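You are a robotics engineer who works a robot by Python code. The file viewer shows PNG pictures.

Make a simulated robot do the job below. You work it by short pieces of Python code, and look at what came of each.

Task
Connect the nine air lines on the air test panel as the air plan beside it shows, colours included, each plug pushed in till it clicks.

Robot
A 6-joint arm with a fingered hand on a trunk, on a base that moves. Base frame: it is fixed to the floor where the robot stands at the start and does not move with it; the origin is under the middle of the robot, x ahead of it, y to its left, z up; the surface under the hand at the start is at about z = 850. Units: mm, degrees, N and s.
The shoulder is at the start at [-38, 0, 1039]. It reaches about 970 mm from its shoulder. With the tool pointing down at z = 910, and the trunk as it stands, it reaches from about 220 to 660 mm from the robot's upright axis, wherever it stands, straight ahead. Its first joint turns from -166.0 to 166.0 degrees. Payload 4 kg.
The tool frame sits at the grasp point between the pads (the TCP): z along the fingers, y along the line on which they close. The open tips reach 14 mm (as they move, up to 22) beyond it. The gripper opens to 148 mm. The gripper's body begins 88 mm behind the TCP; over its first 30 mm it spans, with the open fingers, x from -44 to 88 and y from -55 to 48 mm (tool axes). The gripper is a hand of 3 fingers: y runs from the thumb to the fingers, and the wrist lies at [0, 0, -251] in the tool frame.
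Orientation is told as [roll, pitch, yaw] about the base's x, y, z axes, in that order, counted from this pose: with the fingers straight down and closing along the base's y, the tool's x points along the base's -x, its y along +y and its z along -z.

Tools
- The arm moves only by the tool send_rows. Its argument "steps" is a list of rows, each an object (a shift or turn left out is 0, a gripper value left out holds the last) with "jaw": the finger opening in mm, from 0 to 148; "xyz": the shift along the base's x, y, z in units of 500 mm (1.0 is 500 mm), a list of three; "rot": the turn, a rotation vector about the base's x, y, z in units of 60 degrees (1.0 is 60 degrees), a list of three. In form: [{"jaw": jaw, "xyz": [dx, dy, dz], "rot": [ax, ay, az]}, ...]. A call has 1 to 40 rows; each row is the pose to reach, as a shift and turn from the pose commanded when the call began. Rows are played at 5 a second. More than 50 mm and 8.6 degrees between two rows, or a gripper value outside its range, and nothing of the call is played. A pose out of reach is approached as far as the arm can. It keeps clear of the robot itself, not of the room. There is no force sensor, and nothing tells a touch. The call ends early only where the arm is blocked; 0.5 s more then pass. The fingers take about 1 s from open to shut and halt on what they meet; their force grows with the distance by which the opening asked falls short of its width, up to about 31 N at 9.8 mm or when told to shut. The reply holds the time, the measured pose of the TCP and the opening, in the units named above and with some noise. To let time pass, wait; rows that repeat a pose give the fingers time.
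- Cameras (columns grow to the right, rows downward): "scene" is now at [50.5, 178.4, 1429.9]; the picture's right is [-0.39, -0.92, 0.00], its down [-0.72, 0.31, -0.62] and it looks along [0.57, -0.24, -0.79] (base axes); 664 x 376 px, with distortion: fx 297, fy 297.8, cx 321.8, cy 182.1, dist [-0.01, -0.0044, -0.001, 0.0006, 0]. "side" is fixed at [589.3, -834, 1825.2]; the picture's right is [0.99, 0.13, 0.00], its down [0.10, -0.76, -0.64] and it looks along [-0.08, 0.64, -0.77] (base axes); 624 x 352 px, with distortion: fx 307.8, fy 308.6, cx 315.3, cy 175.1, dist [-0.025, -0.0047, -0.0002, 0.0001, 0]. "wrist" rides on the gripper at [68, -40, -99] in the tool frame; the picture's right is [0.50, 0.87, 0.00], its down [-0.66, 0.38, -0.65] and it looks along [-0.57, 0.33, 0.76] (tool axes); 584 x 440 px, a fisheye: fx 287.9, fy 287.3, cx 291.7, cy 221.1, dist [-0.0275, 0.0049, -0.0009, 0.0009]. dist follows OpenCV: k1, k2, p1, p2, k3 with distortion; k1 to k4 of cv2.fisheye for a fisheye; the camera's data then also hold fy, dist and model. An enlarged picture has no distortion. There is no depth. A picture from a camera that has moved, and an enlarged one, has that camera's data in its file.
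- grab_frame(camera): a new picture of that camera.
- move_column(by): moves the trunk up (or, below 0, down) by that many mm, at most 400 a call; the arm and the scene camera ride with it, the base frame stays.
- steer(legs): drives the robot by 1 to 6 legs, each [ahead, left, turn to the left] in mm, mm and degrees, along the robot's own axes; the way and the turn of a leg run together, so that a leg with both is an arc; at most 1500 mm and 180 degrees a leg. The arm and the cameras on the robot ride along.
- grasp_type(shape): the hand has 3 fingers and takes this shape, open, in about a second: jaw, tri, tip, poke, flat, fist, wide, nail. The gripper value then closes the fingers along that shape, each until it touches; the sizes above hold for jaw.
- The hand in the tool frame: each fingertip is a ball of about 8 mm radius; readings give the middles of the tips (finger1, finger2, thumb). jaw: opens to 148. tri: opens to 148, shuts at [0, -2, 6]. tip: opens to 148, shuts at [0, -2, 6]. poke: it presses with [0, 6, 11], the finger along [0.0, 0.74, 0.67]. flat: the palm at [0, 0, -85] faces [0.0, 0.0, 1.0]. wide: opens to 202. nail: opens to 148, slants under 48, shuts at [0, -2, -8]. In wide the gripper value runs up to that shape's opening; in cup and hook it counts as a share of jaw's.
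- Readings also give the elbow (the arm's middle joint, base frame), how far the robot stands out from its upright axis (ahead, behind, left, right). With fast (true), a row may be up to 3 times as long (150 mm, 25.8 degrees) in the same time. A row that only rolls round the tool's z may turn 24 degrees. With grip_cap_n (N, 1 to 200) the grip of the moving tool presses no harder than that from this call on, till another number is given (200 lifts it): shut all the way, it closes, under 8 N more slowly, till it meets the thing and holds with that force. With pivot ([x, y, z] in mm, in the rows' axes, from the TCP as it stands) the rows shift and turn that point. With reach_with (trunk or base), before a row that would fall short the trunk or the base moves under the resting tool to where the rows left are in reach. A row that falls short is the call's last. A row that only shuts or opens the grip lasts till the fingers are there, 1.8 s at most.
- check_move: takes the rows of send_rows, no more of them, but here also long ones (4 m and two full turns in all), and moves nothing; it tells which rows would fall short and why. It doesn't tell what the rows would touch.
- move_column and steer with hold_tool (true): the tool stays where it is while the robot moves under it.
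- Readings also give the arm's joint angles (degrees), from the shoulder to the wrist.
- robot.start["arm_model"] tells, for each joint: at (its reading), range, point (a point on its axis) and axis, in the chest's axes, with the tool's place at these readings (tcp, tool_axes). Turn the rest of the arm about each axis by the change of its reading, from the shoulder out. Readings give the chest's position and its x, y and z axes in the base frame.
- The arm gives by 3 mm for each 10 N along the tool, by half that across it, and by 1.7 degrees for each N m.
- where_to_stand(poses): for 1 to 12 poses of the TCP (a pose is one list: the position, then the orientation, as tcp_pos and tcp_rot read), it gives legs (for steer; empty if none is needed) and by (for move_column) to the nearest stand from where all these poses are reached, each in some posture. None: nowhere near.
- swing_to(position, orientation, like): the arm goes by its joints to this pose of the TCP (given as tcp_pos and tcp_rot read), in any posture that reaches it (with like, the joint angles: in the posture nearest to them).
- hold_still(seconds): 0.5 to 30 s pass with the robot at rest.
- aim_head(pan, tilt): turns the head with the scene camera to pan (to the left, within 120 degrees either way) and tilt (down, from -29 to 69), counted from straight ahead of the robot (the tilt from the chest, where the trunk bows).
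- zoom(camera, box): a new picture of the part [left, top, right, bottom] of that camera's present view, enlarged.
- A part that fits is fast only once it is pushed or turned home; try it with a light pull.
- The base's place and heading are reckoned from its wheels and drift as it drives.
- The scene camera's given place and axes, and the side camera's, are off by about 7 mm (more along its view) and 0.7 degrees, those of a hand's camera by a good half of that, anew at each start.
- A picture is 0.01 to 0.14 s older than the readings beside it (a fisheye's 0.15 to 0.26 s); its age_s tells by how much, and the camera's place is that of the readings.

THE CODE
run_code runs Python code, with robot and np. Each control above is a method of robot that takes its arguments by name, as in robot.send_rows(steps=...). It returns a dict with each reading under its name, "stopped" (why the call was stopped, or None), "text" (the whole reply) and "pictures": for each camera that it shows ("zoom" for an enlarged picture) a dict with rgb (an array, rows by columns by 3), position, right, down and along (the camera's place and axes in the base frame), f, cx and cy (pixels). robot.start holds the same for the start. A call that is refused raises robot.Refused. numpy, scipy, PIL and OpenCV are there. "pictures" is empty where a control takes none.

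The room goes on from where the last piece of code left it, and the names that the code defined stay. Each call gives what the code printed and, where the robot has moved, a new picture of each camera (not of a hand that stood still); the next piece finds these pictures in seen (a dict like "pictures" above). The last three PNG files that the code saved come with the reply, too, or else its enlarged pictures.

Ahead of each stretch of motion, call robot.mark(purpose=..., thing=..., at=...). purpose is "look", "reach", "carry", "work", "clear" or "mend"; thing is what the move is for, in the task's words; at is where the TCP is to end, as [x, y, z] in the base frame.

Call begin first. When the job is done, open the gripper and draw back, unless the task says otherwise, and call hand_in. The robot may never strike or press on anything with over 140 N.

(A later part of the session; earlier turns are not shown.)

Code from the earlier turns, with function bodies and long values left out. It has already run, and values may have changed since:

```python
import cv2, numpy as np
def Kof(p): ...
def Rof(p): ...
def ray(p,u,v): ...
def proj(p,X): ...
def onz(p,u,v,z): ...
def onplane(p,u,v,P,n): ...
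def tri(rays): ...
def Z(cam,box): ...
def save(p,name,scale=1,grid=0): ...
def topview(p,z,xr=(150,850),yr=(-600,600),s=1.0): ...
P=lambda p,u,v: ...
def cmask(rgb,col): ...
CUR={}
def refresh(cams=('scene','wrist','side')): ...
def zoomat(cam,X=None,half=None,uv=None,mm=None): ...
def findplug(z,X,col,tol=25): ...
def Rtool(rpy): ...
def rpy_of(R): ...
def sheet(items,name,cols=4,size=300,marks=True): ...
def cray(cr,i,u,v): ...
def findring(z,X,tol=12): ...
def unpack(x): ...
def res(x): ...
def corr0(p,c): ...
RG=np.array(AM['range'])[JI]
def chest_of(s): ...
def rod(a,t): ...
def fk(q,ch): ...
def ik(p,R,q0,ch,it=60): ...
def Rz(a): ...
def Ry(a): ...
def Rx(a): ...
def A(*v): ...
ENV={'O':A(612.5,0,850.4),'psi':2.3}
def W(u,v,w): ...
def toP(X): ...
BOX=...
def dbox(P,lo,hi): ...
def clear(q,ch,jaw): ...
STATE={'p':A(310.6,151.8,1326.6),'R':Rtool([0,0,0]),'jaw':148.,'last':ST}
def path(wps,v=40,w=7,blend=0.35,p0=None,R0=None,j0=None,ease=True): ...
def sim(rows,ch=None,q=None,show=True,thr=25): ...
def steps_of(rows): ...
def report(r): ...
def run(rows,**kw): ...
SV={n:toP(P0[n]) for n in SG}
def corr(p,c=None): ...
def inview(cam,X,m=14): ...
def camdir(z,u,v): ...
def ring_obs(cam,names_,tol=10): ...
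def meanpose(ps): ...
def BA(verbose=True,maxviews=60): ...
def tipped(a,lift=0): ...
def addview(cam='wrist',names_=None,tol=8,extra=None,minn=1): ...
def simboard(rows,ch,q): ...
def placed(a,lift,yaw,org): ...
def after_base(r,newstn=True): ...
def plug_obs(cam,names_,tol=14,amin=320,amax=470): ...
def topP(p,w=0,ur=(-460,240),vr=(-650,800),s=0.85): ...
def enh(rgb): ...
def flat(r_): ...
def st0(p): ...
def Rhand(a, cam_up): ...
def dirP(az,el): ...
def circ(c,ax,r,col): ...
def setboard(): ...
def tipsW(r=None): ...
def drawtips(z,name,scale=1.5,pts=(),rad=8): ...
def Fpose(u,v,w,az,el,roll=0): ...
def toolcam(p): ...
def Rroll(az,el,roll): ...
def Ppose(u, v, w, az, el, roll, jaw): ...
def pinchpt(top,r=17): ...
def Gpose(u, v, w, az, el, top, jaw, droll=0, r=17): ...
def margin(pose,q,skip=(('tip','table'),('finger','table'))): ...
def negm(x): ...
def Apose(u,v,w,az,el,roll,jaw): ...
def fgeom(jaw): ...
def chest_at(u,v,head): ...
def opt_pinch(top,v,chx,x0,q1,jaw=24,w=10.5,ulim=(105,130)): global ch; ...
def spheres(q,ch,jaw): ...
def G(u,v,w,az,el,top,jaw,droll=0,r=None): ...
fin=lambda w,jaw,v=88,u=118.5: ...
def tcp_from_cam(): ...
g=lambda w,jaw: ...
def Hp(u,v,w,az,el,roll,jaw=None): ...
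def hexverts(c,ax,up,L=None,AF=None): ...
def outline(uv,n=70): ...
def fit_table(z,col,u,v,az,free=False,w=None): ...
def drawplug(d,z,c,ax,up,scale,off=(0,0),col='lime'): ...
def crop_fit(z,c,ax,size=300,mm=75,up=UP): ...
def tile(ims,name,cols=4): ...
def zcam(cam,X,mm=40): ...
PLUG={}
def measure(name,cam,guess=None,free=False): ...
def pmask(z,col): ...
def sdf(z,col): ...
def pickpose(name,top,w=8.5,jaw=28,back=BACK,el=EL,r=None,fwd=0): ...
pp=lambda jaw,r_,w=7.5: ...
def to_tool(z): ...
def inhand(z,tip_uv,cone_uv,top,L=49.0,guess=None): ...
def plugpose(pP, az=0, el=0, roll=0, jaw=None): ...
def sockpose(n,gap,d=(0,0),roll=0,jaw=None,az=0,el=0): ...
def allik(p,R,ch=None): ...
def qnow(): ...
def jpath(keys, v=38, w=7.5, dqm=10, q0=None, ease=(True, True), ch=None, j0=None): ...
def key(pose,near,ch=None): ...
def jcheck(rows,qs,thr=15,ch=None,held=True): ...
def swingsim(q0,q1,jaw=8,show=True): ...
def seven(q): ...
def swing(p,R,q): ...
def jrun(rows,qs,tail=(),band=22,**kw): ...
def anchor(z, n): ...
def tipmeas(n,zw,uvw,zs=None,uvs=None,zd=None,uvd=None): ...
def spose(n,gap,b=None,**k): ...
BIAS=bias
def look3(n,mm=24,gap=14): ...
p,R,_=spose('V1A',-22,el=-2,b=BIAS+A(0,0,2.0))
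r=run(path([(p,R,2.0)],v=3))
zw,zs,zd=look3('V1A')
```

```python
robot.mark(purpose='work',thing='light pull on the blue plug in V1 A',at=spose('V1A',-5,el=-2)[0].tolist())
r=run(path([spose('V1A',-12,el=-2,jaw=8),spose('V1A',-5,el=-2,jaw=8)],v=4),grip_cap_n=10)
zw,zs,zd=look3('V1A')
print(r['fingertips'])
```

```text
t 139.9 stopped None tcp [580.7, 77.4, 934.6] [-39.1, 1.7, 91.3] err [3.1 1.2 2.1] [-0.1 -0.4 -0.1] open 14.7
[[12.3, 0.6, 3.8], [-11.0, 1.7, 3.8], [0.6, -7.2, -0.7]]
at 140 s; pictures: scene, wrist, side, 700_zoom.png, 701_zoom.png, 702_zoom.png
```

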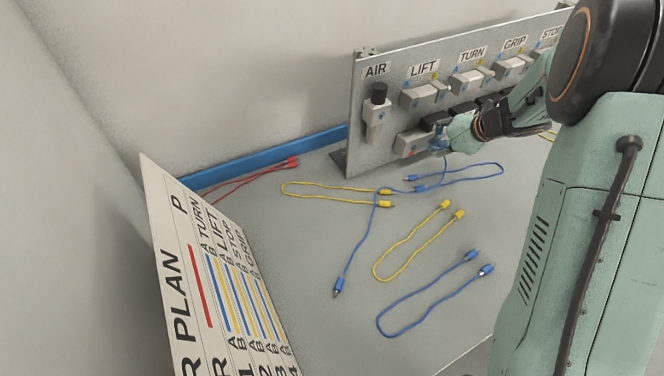

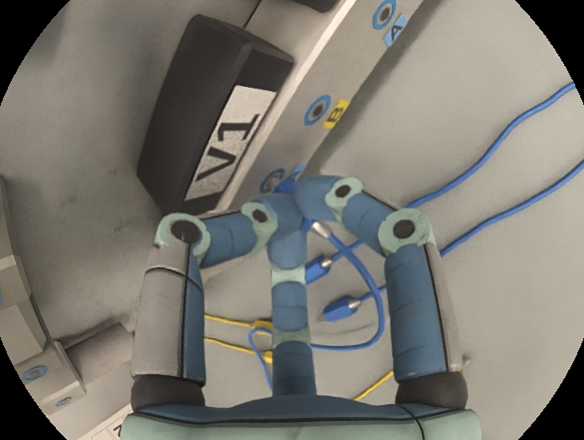

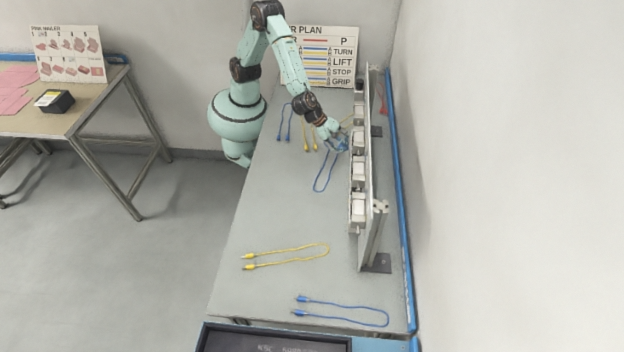

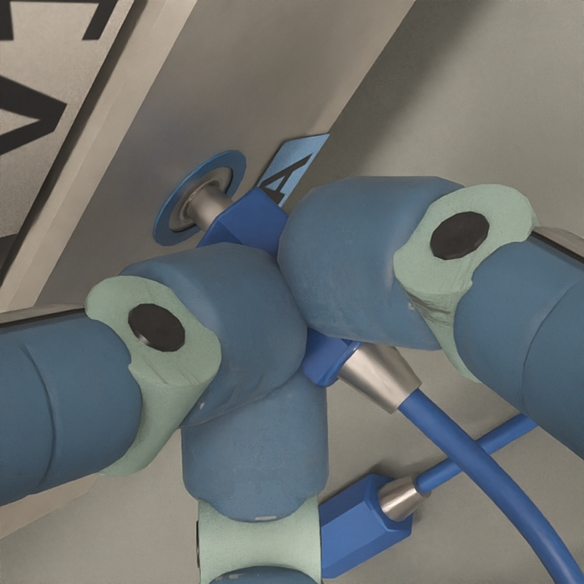

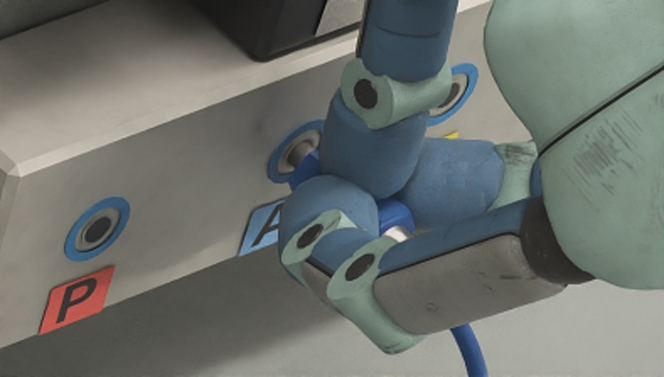

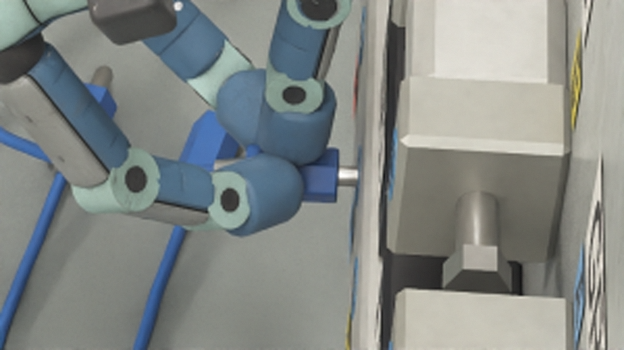

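```python
r=run(path([spose('V1A',0.5,el=-2,jaw=8)],v=3))
zw,zs,zd=look3('V1A')
print(r['fingertips'])
```

```text
t 140.7 stopped None tcp [576.4, 77.4, 934.8] [-39.1, 1.7, 91.3] err [4.3 1.5 2.3] [-0.1 -0.4 -0.1] open 14.7
[[12.1, -0.3, 3.6], [-9.6, -0.1, 4.7], [0.3, -8.4, 1.5]]
at 141 s; pictures: scene, wrist, side, 708_zoom.png, 709_zoom.png, 710_zoom.png
```

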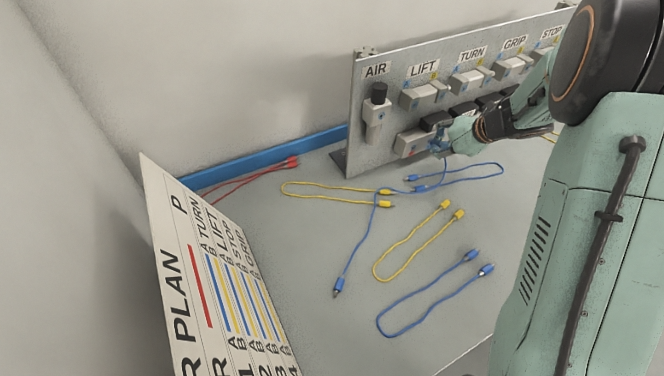

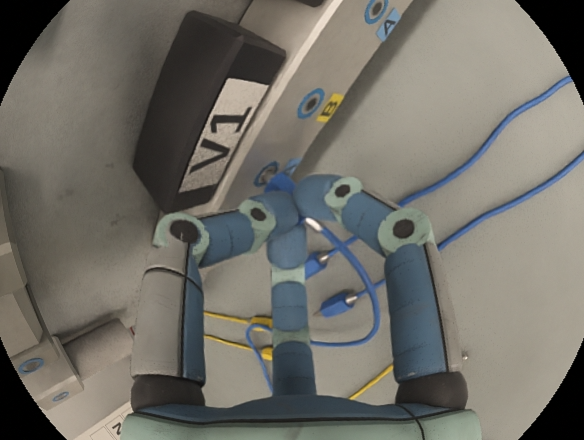

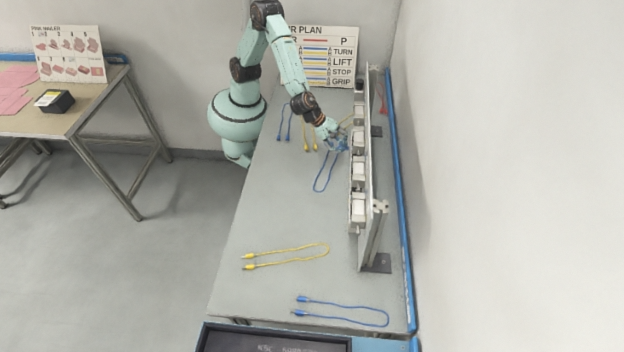

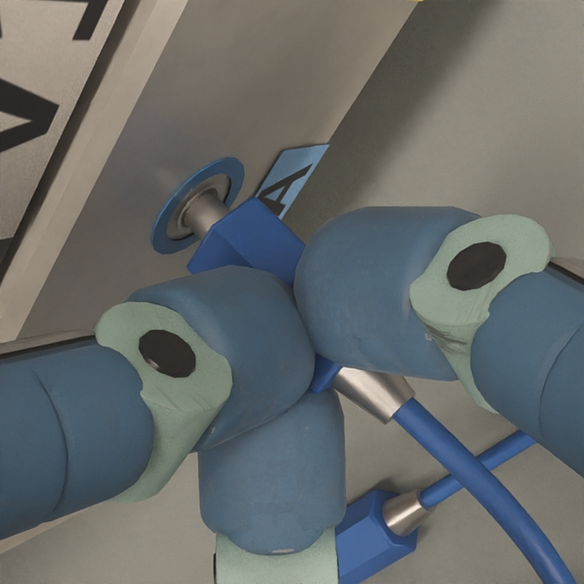

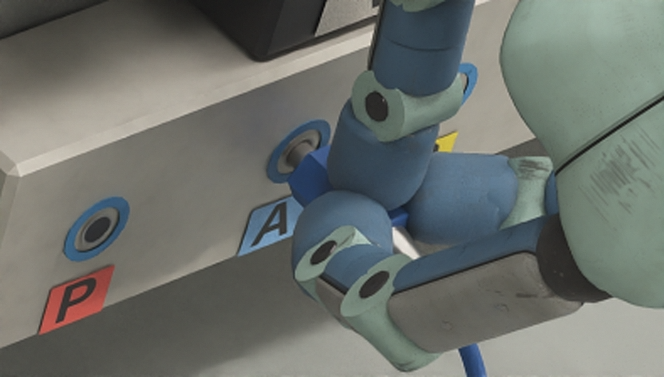

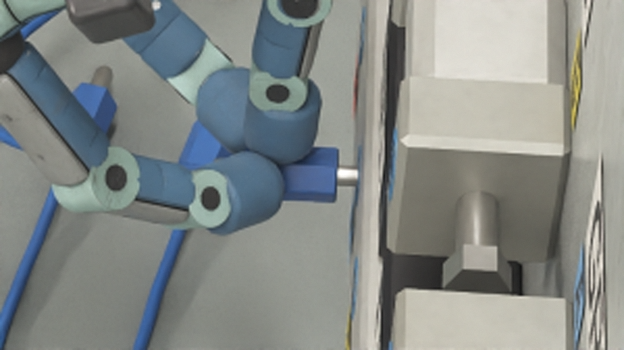

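```python
robot.mark(purpose='clear',thing='blue plug in V1 A',at=STATE['p'].tolist())
p,R=STATE['p'],STATE['R']
r=run([(p,R,16.),(p,R,22.),(p,R,27.)])
zw,zs,zd=look3('V1A')
print(r['fingertips'])
zd2=zcam('side',W(*(SV['V1A']-A(12,0,0))),25)
```

```text
t 142.0 stopped None tcp [572.8, 77.2, 934.0] [-38.8, 1.5, 91.3] err [0.7 1.3 1.5] [ 0.1 -0.1 -0.1] open 26.7
[[17.8, 10.4, 5.3], [-18.3, 10.9, 6.3], [0.4, -20.7, 6.2]]
at 142 s; pictures: scene, wrist, side, 717_zoom.png, 718_zoom.png, 719_zoom.png
```

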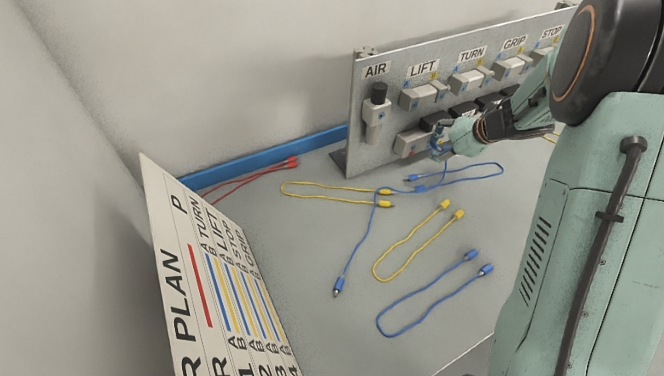

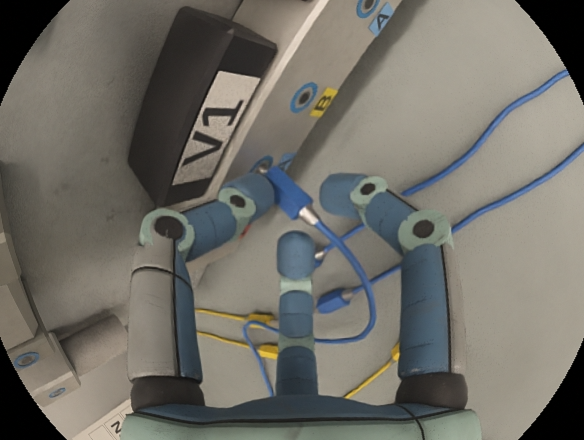

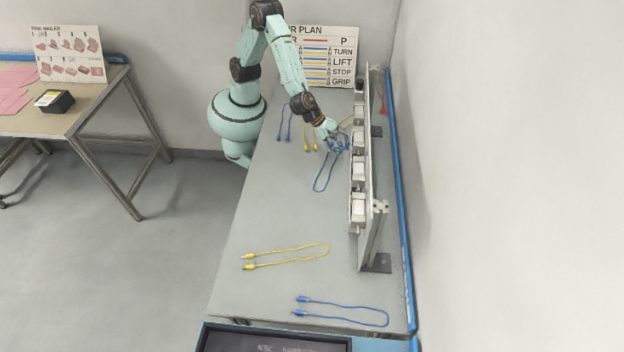

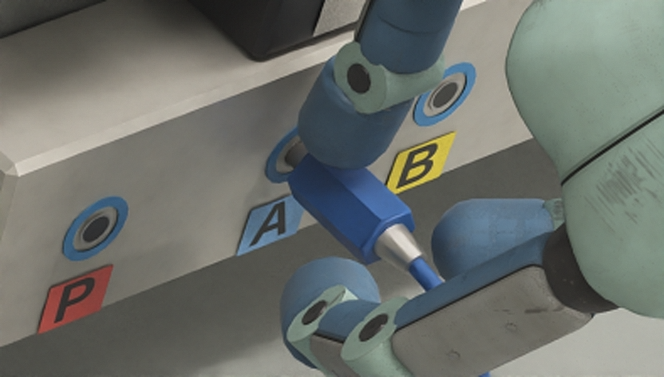

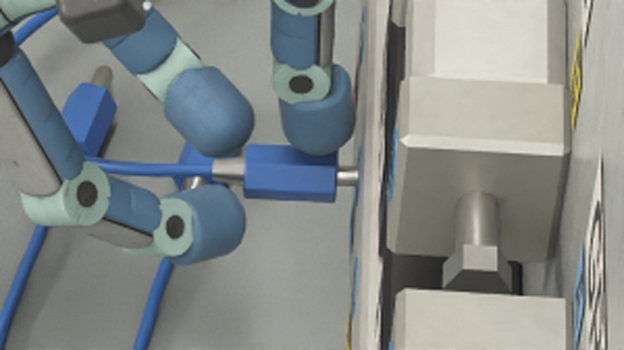

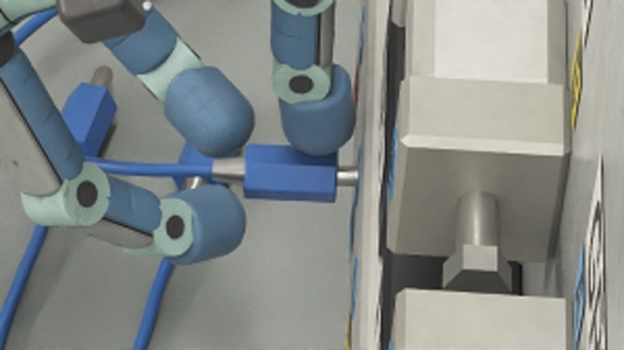

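```python
Cm=lambda R:0.15*np.eye(3)+0.15*np.outer(R[:,2],R[:,2])
def force(e0,r=None):
    r=r or STATE['last']; e=np.array(r['tcp_pos'])-STATE['p']-np.array(e0); F=np.linalg.solve(Cm(STATE['R']),e); return Rz(-ENV['psi'])@F
E0=A(0.7,1.3,1.5)
robot.mark(purpose='work',thing='press the blue plug home in V1 A',at=spose('V1A',-15,el=-2)[0].tolist())
b=BIAS+A(0,0,2.0)
p,R,_=spose('V1A',3.5,el=-2,b=b)
r=run([(p,R,22.),(p,R,16.),(p,R,10.),(p,R,4.)],grip_cap_n=22)
print(r['fingertips'],force(E0))
zw,zs,zd=look3('V1A')
```

```text
t 143.6 stopped None tcp [569.3, 76.6, 933.6] [-39.0, 1.5, 91.2] err [0.2 0.8 3.1] [ 0.1 -0.3 -0.2] open 13.4
[[9.1, 5.2, 4.4], [-8.6, 4.5, 3.5], [-0.3, -11.3, 3.9]] [-0.1 -3.1  6.7]
at 144 s; pictures: scene, wrist, side, 725_zoom.png, 726_zoom.png, 727_zoom.png
```

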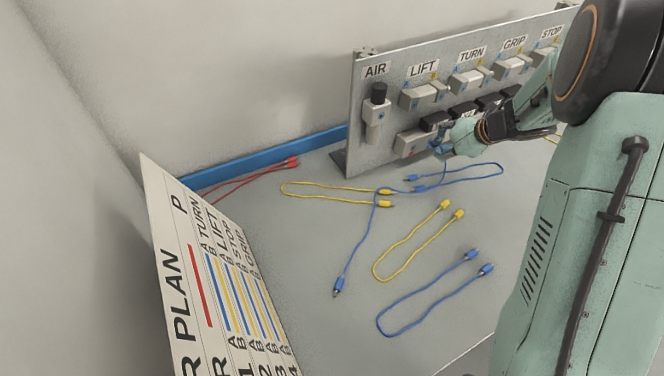

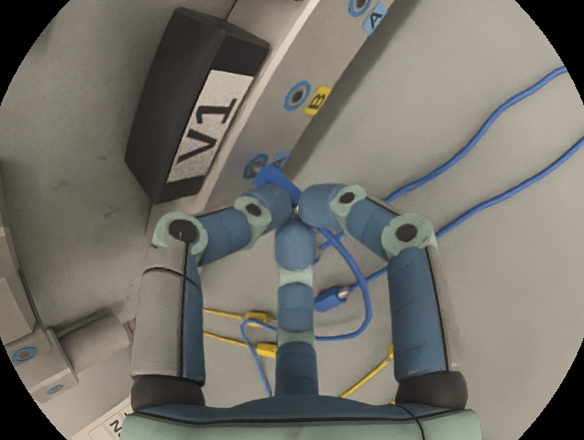

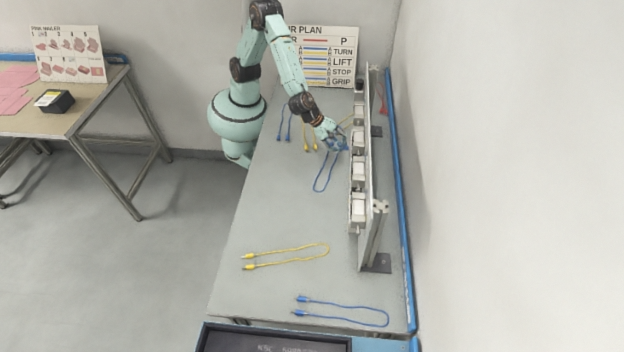

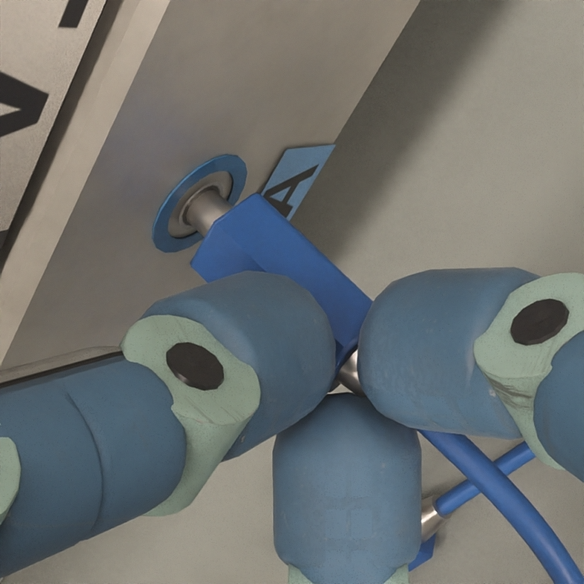

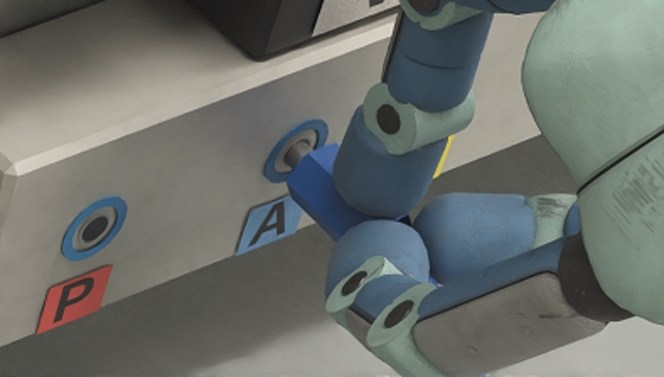

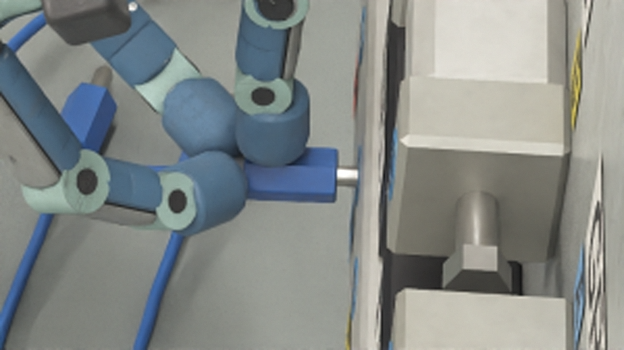

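```python
p,R,_=spose('V1A',-14,el=-2,b=BIAS+A(0,0,4.0))
r=run(path([(p,R,2.)],v=4),grip_cap_n=28)
print(r['fingertips'],force(E0))
zw,zs,zd=look3('V1A')
```

```text
t 145.0 stopped None tcp [577.7, 76.0, 934.0] [-38.5, 1.7, 91.1] err [-8.9 -0.6  5.5] [-0.1  0.2 -0.3] open 14.4
[[8.3, 9.6, 3.8], [-9.3, 10.2, 3.9], [-0.5, -8.7, 3.8]] [-45.3 -10.6   3. ]
at 145 s; pictures: scene, wrist, side, 733_zoom.png, 734_zoom.png, 735_zoom.png
```

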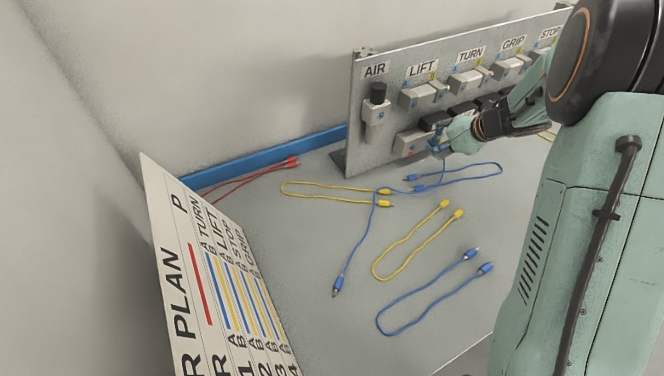

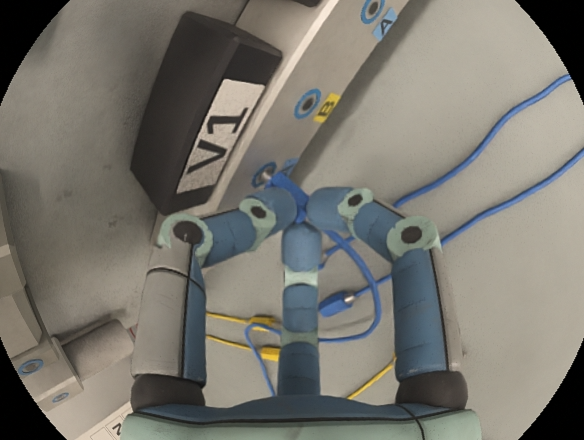

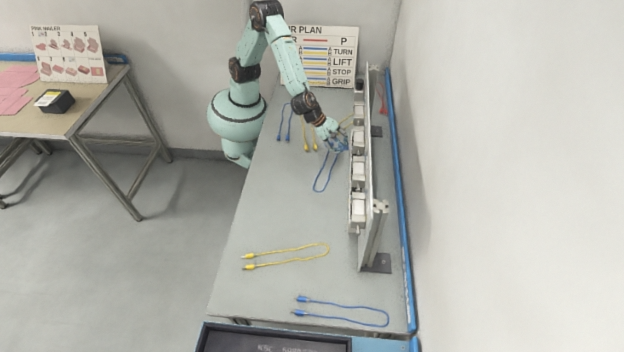

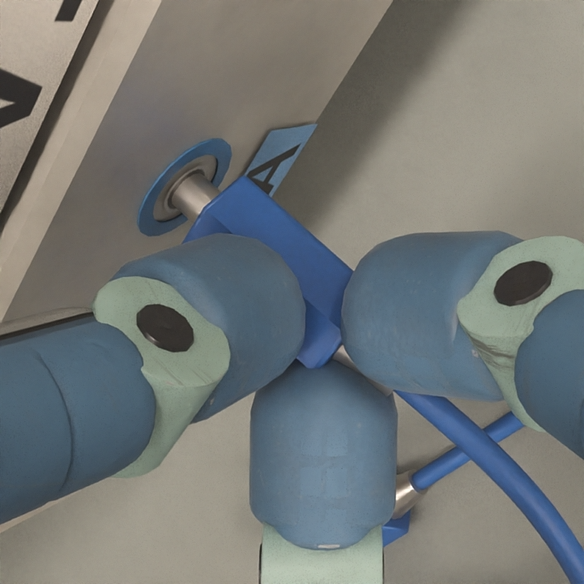

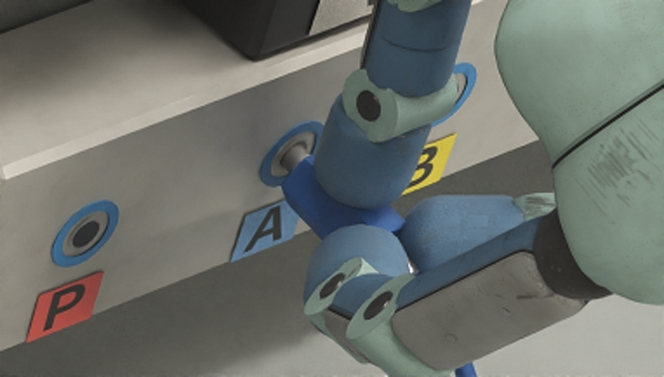

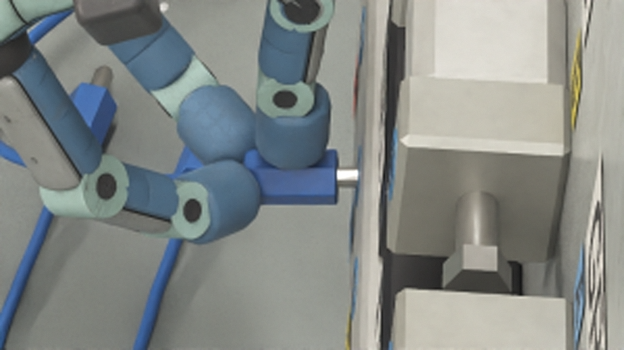

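```python
p,R,_=spose('V1A',-19.5,el=-2,b=BIAS+A(0,-2.5,4.5))
r=run(path([(p,R,0.)],v=3),grip_cap_n=40)
print(r['fingertips'],force(E0))
zw,zs,zd=look3('V1A')
```

```text
t 146.0 stopped None tcp [579.6, 76.4, 934.1] [-38.3, 1.8, 90.9] err [-12.3  -2.9   6.1] [-0.2  0.4 -0.5] open 15.2
[[10.1, 12.0, 3.9], [-7.8, 10.6, 3.6], [-0.5, -8.7, 3.8]] [-63.7 -25.4   0.2]
at 146 s; pictures: scene, wrist, side, 741_zoom.png, 742_zoom.png, 743_zoom.png
```

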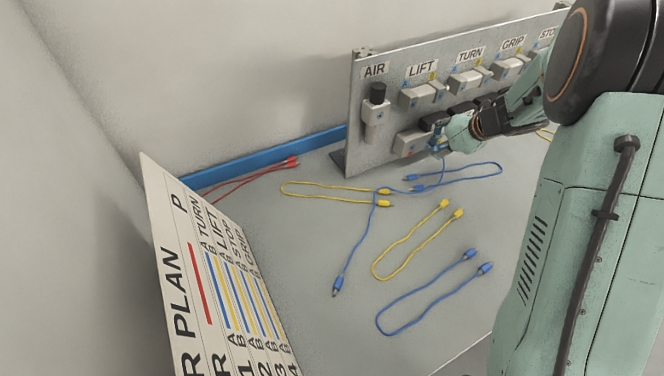

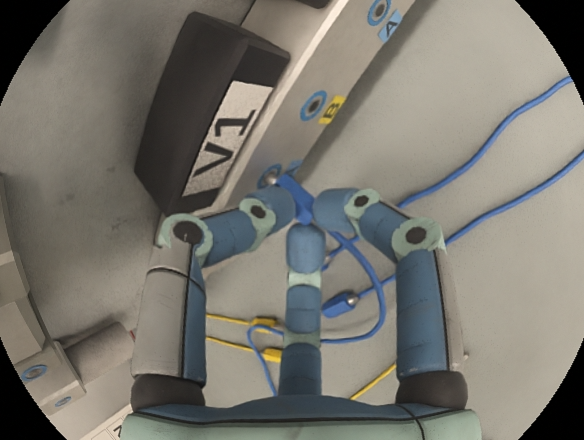

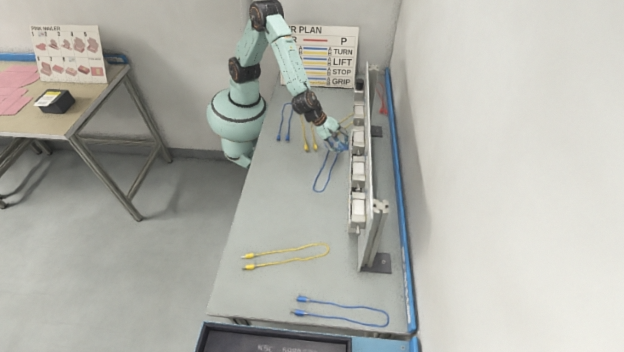

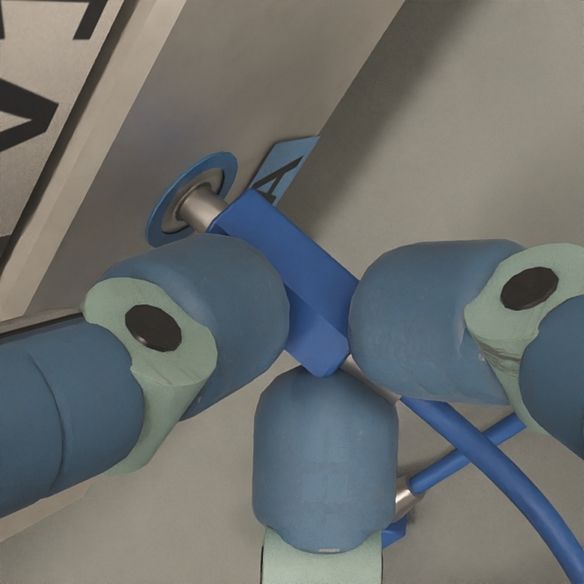

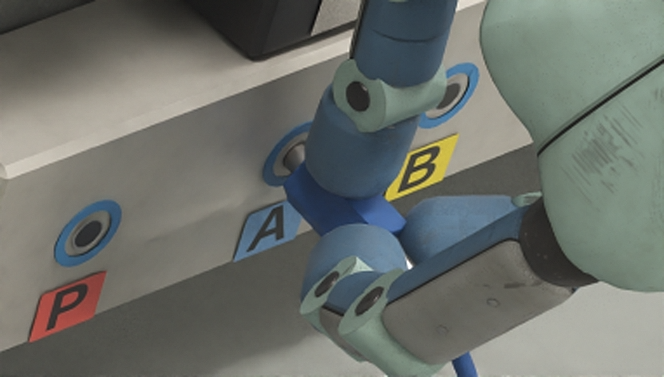

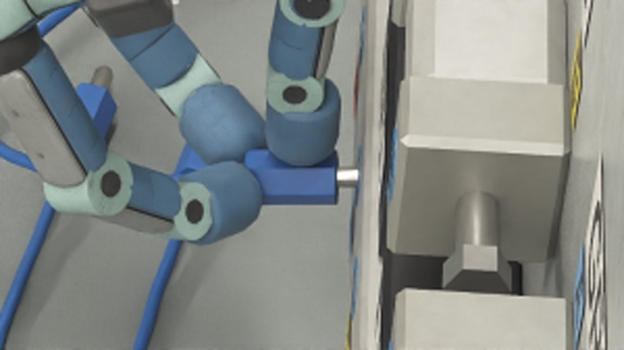

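```python
refresh()
print(BOX)
z1=zcam('scene',W(-70,260,7),130); z2=zcam('scene',W(-215,445,7),80); z3=zcam('side',W(-100,250,7),200)
```

```text
{'table': ([-420, -600, -30], [205, 757, 0]), 'plate': ([42.5, -417, 0], [47.5, 309, 327]), 'cyl': ([0, -410, 188], [42, 190, 240]), 'reg': ([0, 235, 110], [42, 282, 290]), 'manif': ([0, -300, 48], [42, 162, 95]), 'valves': ([4, -290, 95], [42, 100, 130]), 'postL': ([47, 253, 0], [86, 292, 327]), 'postR': ([47, -400, 0], [86, -361, 327]), 'rail': ([187, -1500, 0], [200, 757, 47]), 'wall': ([213, -1500, -800], [300, 900, 1500]), 'wallL': ([-1500, 796, -800], [300, 900, 1500]), 'tray': ([-410, -1200, -30], [30, -610, 60]), 'footL': ([47, 237, 0], [149, 307, 8]), 'footR': ([47, -415, 0], [149, -345, 8])}
at 148 s; pictures: 748_zoom.png, 749_zoom.png, 750_zoom.png
```

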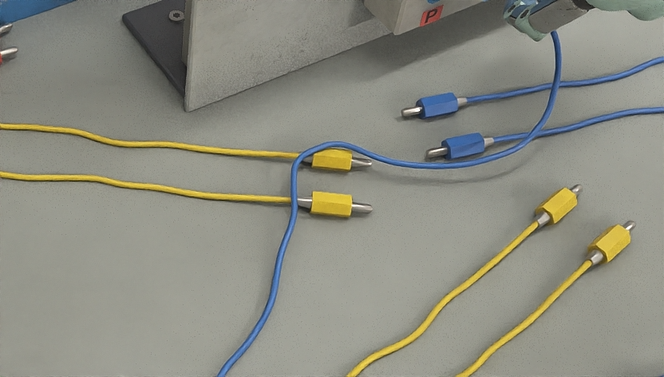

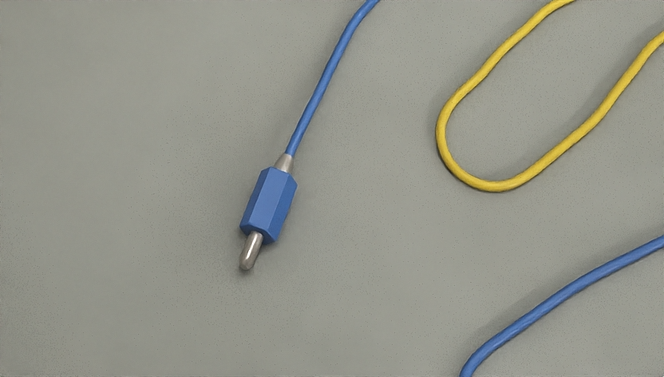

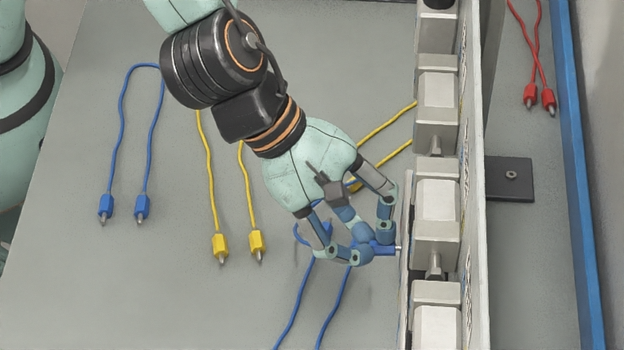

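```python
zz=zcam('scene',W(-120,20,3),230)
topP(zz,2,(-330,60),(-250,300),2.0).save('a.png')
zz2=st0(corr(zoomat('side',uv=proj(st0(corr(CUR['side'],'side')),W(-120,-20,3))[0],half=45)))
topP(zz2,2,(-330,60),(-250,300),2.0).save('b.png')
```

```text
at 151 s; pictures: a.png, b.png
```

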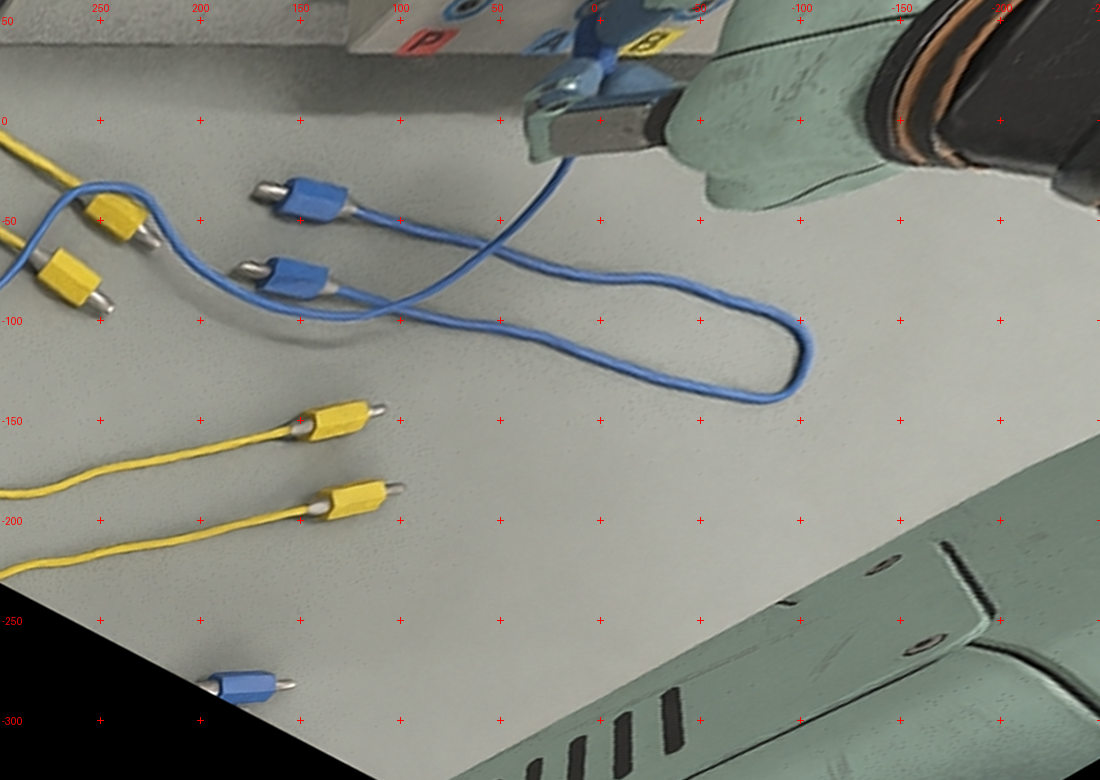

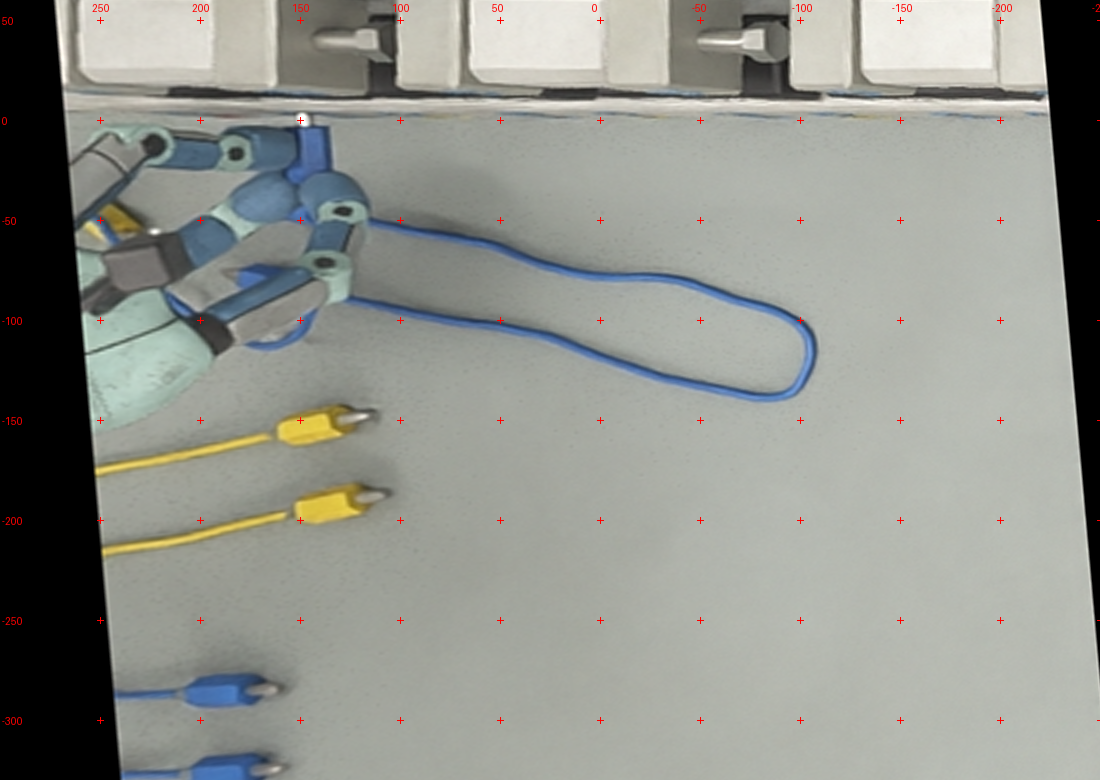

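```python
def ftl(pts,lead,seg=8):
    P=np.array(pts,float); s=np.r_[0,np.cumsum(np.linalg.norm(np.diff(P,axis=0),axis=1))]; t=np.arange(0,s[-1],seg); C=np.stack([np.interp(t,s,P[:,k]) for k in range(2)],1)
    L=np.array(lead,float); s=np.r_[0,np.cumsum(np.linalg.norm(np.diff(L,axis=0),axis=1))]; t=np.arange(0,s[-1],2.)
    for x in np.stack([np.interp(t,s,L[:,k]) for k in range(2)],1):
        C[0]=x
        for i in range(1,len(C)):
            d=C[i]-C[i-1]; n=np.linalg.norm(d); C[i]=C[i-1]+d/n*min(n,seg)
    d=C[-1]-C[-5]; return C[-1],np.degrees(np.arctan2(d[1],d[0]))
for lead in([(-113,-104),(-160,-170),(-260,-220),(-370,-240)],[(-113,-104),(-200,-150),(-370,-220)],[(-113,-104),(-200,-150),(-330,-230),(-370,-290)]):
    print(ftl([(-113,-104),(-100,50),(-79,158)],lead,30),ftl([(-113,-104),(-100,50),(-79,158)],lead,8))
for (u,v,az,el) in[(-112,-82,-103,48),(-200,-150,-120,45),(-330,-230,-120,45),(-370,-290,-110,42)]:
    ps=G(u,v,7.5,az,el,'th',2,r=8); print((u,v),[q.round() for q in allik(ps[0],ps[1])])
for nm in['Y1a','B1a']:
    for top in['th','f1']:
        ps=pickpose(nm,top); print(nm,top,[q.round() for q in allik(ps[0],ps[1])])
PLUG['B2a']=(-215,445,125); measure('B2a','scene').save('m.png')
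for top in['th','f1']:
    for el in(40,55):
        ps=pickpose('B2a',top,el=el); print('B2a',top,el,[q.round() for q in allik(ps[0],ps[1])])
print(RG,qnow())
```

```text
(array([-160.3, -135.6]), np.float64(38.06817913119685)) (array([-139. , -128.9]), np.float64(52.652702410705245))
(array([-162.1, -104.1]), np.float64(35.239268250339805)) (array([-137.2, -100. ]), np.float64(45.20660273816238))
(array([-189.3, -132.7]), np.float64(36.80826525643479)) (array([-165.3, -126.7]), np.float64(35.32032193576775))
(-112, -82) [array([ 38.,  39.,  87., -54.,  39., -74.]), array([ 38.,  39.,  87., 126., -39., 106.])]
(-200, -150) [array([ 46.,  44.,  80., -52.,  47., -71.]), array([ 46.,  44.,  80., 128., -47., 109.])]
(-330, -230) [array([ 60.,  45.,  82., -56.,  36., -77.]), array([ 60.,  45.,  82., 124., -36., 103.])]
(-370, -290) [array([ 67.,  48.,  80., -65.,  24., -80.]), array([ 67.,  48.,  80., 115., -24., 100.])]
Y1a th [array([  18.,   18.,  135., -108.,   40.,  -20.]), array([ 18.,  18., 135.,  72., -40., 160.])]
Y1a f1 [array([ 18.,  18., 135.,  72., -40.,  40.]), array([  18.,   18.,  135., -108.,   40., -140.])]
B1a th []
B1a f1 []
B2a scene [-209.8  471.7  129.3] fit 0.77
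B2a th 40 [array([  14.,   26.,  116., -152.,  -76., -166.]), array([ 14.,  26., 116.,  28.,  76.,  14.])]
B2a th 55 [array([  10.,   16.,  123., -155.,  -62., -161.]), array([ 10.,  16., 123.,  25.,  62.,  19.])]
B2a f1 40 [array([  14.,   26.,  116., -152.,  -76.,   74.]), array([  14.,   26.,  116.,   28.,   76., -106.])]
B2a f1 55 [array([  10.,   16.,  123., -155.,  -62.,   79.]), array([  10.,   16.,  123.,   25.,   62., -101.])]
[[-164.  164.]
 [ -84.  118.]
 [   2.  147.]
 [-164.  164.]
 [-115.  115.]
 [-172.  172.]] [  46.8   22.4  104.7 -111.4  -35.2 -101. ]
at 153 s; pictures: m.png
```

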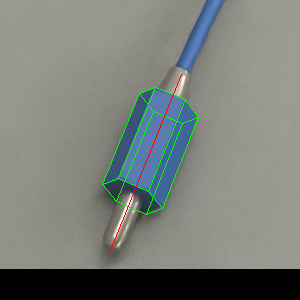

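```python
robot.mark(purpose='clear',thing='blue plug in V1 A',at=spose('V1A',45,el=-2,b=A(0,0,-60))[0].tolist())
rows=path([spose('V1A',2,el=-2,jaw=6,b=BIAS+A(0,0,1))],v=8,ease=False)
p,R,_=rows[-1]
rows+=[(p,R,16.),(p+A(-1,0,1),R,24.)]
ret=spose('V1A',50,el=-2,jaw=24,b=A(0,25,-65))
rows+=path([spose('V1A',14,el=-2,jaw=26,b=A(0,0,-25)),ret],v=25,p0=rows[-1][0],R0=R,j0=24.)
sim(rows); r=run(rows,grip_cap_n=14)
hk=lambda u,v,w,az,el=47,jaw=3:G(u,v,w,az,el,'th',jaw,r=8.5)
k2=key(hk(-110,-72,45,-105),(-54,39,-74))
rows,qs=jpath([k2]); print(qs.round())
sim(rows); print(robot.check_move(steps=steps_of(rows))['text'])
```

```text
10 rows; ik err 0.0 max dq 3 limit margin 41 min|q5| 35 q [  55.5   16.3  104.4 -119.   -45.   -97.4] [(4, 'tip-manif', 0), (5, 'finger-manif', 0), (7, 'finger-valves', 0), (14, 'tip-valves', 0)]
t 155.5 stopped None tcp [525.6, 50.5, 1001.1] [-39.0, 1.5, 91.2] err [1.3 1.8 2.8] [ 0.1 -0.3 -0.2] open 24.5
[[  55.   17.  104. -116.  -42.  -97.]
 [  54.   18.  103. -112.  -36.  -96.]
 [  53.   19.  102. -107.  -30.  -94.]
 [  51.   21.  101. -103.  -24.  -93.]
 [  50.   22.   99.  -98.  -18.  -91.]
 [  49.   23.   98.  -94.  -13.  -90.]
 [  48.   24.   97.  -90.   -7.  -88.]
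 [  46.   26.   96.  -85.   -1.  -87.]
 [  45.   27.   95.  -81.    5.  -85.]
 [  44.   28.   94.  -76.   11.  -84.]
 [  43.   29.   92.  -72.   17.  -82.]
 [  41.   31.   91.  -67.   23.  -81.]
 [  40.   32.   90.  -63.   28.  -79.]
 [  39.   33.   89.  -59.   34.  -78.]
 [  38.   35.   88.  -54.   40.  -76.]
 [  37.   35.   87.  -52.   43.  -76.]]
16 rows; ik err 0.0 max dq 6 limit margin 43 min|q5| 1 q [ 36.9  35.1  87.1 -52.   43.2 -75.7] [(15, 'finger-cyl', 4), (19, 'tip-valves', 6), (21, 'finger-valves', 7)]
every row is in reach
fingertips at the last pose, as now bent (base frame): [[490.0, -66.0, 894.0], [524.0, -74.0, 894.0], [503.0, -92.0, 915.0]]
at 156 s; pictures: scene, wrist, side
```

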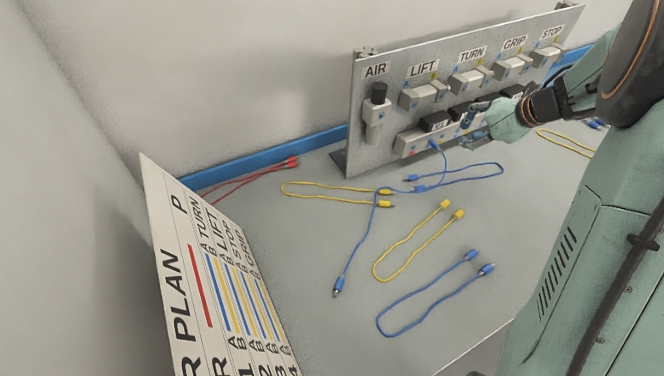

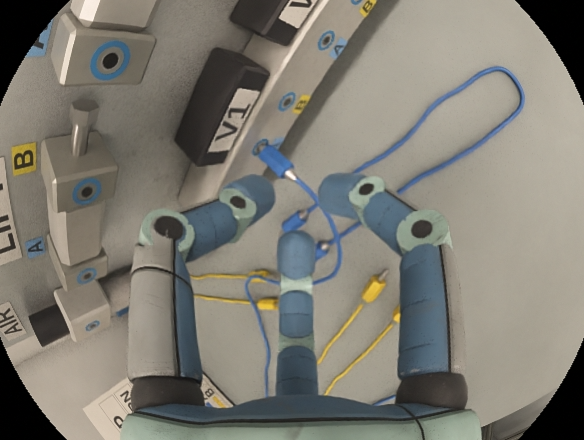

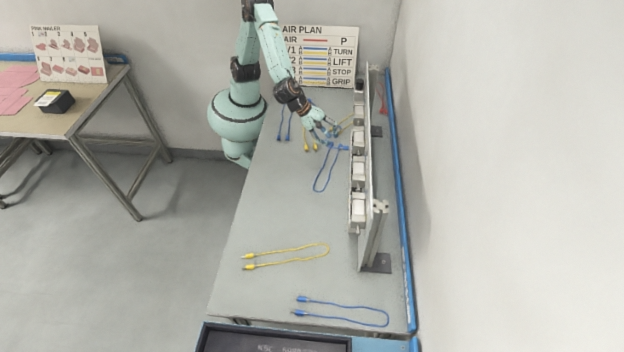

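```python
q0=qnow(); qm=0.5*(q0+k2[0])+A(3.5,-0.5,0,0,0,0)
robot.mark(purpose='reach',thing='loop of the blue air line under the valve block',at=hk(-112,-80,6.5,-105)[0].tolist())
rows,qs=jpath([(qm,12),k2],dqm=8,ease=(True,False))
rows+=path([hk(-112,-79,16,-105),hk(-112,-80,6.5,-105)+(6,)],v=20,p0=rows[-1][0],R0=rows[-1][1],j0=rows[-1][2],ease=False)
sim(rows); print(robot.check_move(steps=steps_of(rows))['text'][:200])
r=run(rows); print(r['fingertips'],[toP(t) for t in tipsW()],r['joint angles'])
refresh(); X=W(-112,-90,5); z1=zcam('scene',X,50); z2=zcam('side',X,50); z3=zcam('wrist',X,50)
```

```text
19 rows; ik err 0.0 max dq 7 limit margin 43 min|q5| 2 q [ 37.2  39.2  86.7 -55.3  40.8 -71.5] [(-2, 'tip-table', 18), (5, 'finger-table', 18)]
every row is in reach
fingertips at the last pose, as now bent (base frame): [[489.0, -75.0, 856.0], [523.0, -82.0, 856.0], [501.0, -100.0, 876.0]]
t 159.8 stopped None tcp [503.9, -81.0, 867.4] [-43.1, 0.0, -12.6] err [-0.3  0.8  1.8] [-0.1  0.  -0.3] open 1.5
[[7.6, 4.6, 6.7], [-7.8, 4.7, 5.9], [0.5, -9.1, 5.6]] [array([-119.6,  -77.4,    7.6]), array([-104.6,  -80.8,    8.1]), array([-115.2,  -88.2,   17.7])] [37.2, 38.9, 0.0, 86.9, -55.2, 41.1, -71.5]
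at 160 s; pictures: scene, wrist, side, 762_zoom.png, 763_zoom.png, 764_zoom.png
```

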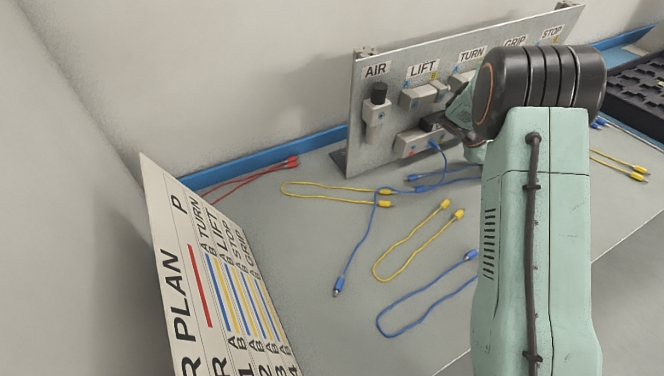

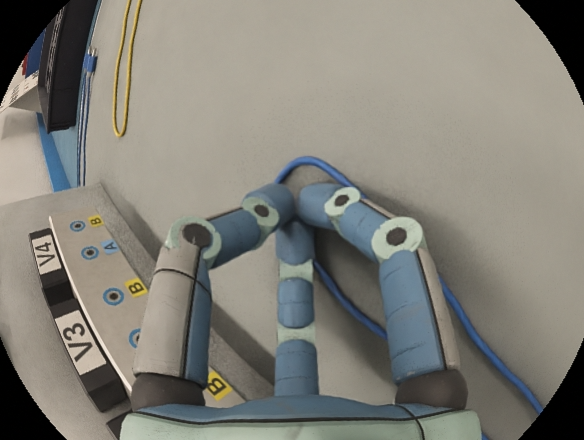

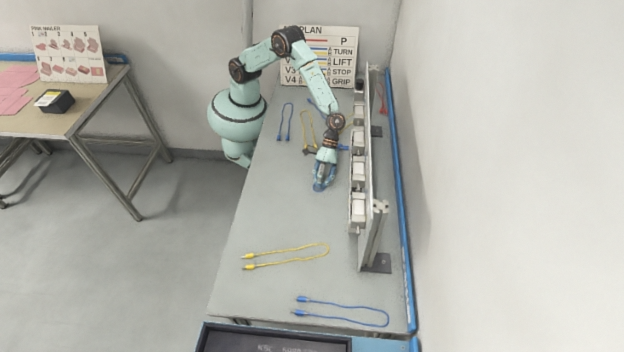

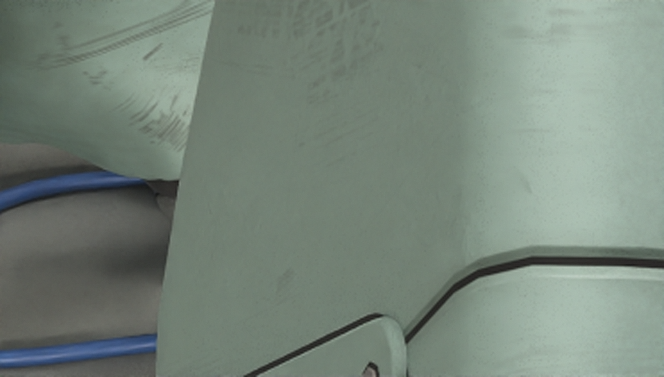

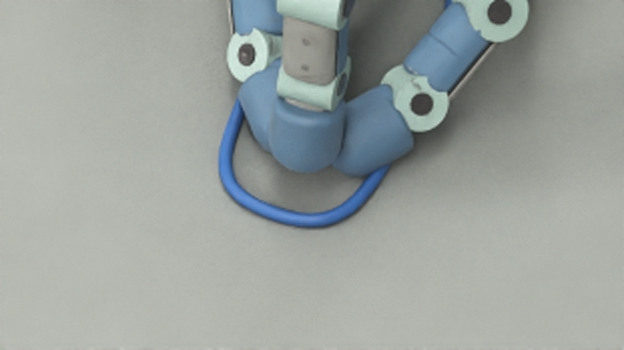

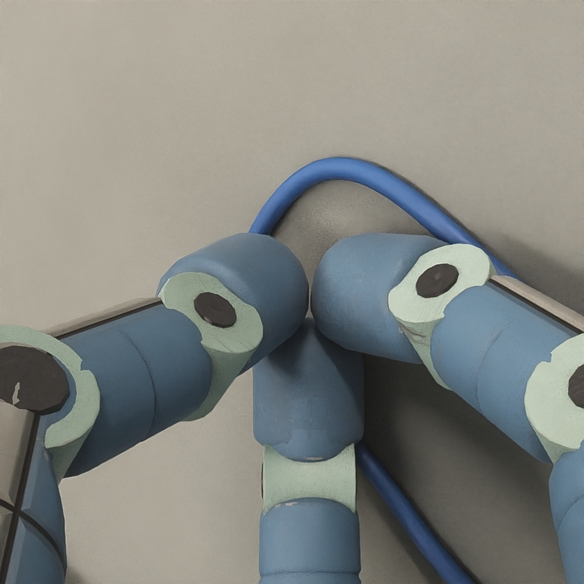

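```python
robot.mark(purpose='carry',thing='blue air line, drawn out from under the valve block',at=hk(-365,-170,5.5,-130)[0].tolist())
rows=path([hk(-118,-98,5.5,-107),hk(-145,-128,5.5,-113),hk(-175,-140,5.5,-120)],v=16); sim(rows)
r=run(rows); print(r['fingertips'],[toP(t) for t in tipsW()],r['joint angles'])
refresh(); X=W(-175,-140,5); z2=zcam('side',X,90); z3=zcam('wrist',X,50)
```

```text
7 rows; ik err 0.0 max dq 2 limit margin 61 min|q5| 41 q [ 44.1  44.9  76.6 -47.7  48.8 -73.6] [(-3, 'tip-table', 2), (4, 'finger-table', 2)]
t 161.6 stopped None tcp [446.2, -145.1, 866.2] [-43.0, 0.0, -27.1] err [ 1.9 -0.3  1.6] [-0.   0.   0.2] open 2.0
[[7.8, 4.0, 6.5], [-7.8, 4.7, 5.9], [0.5, -9.1, 5.6]] [array([-180.1, -137. ,    6.9]), array([-166.1, -143.9,    6.9]), array([-178.2, -148.4,   16.5])] [44.1, 44.9, 0.0, 76.3, -47.4, 49.1, -74.2]
at 162 s; pictures: scene, wrist, side, 770_zoom.png, 771_zoom.png
```

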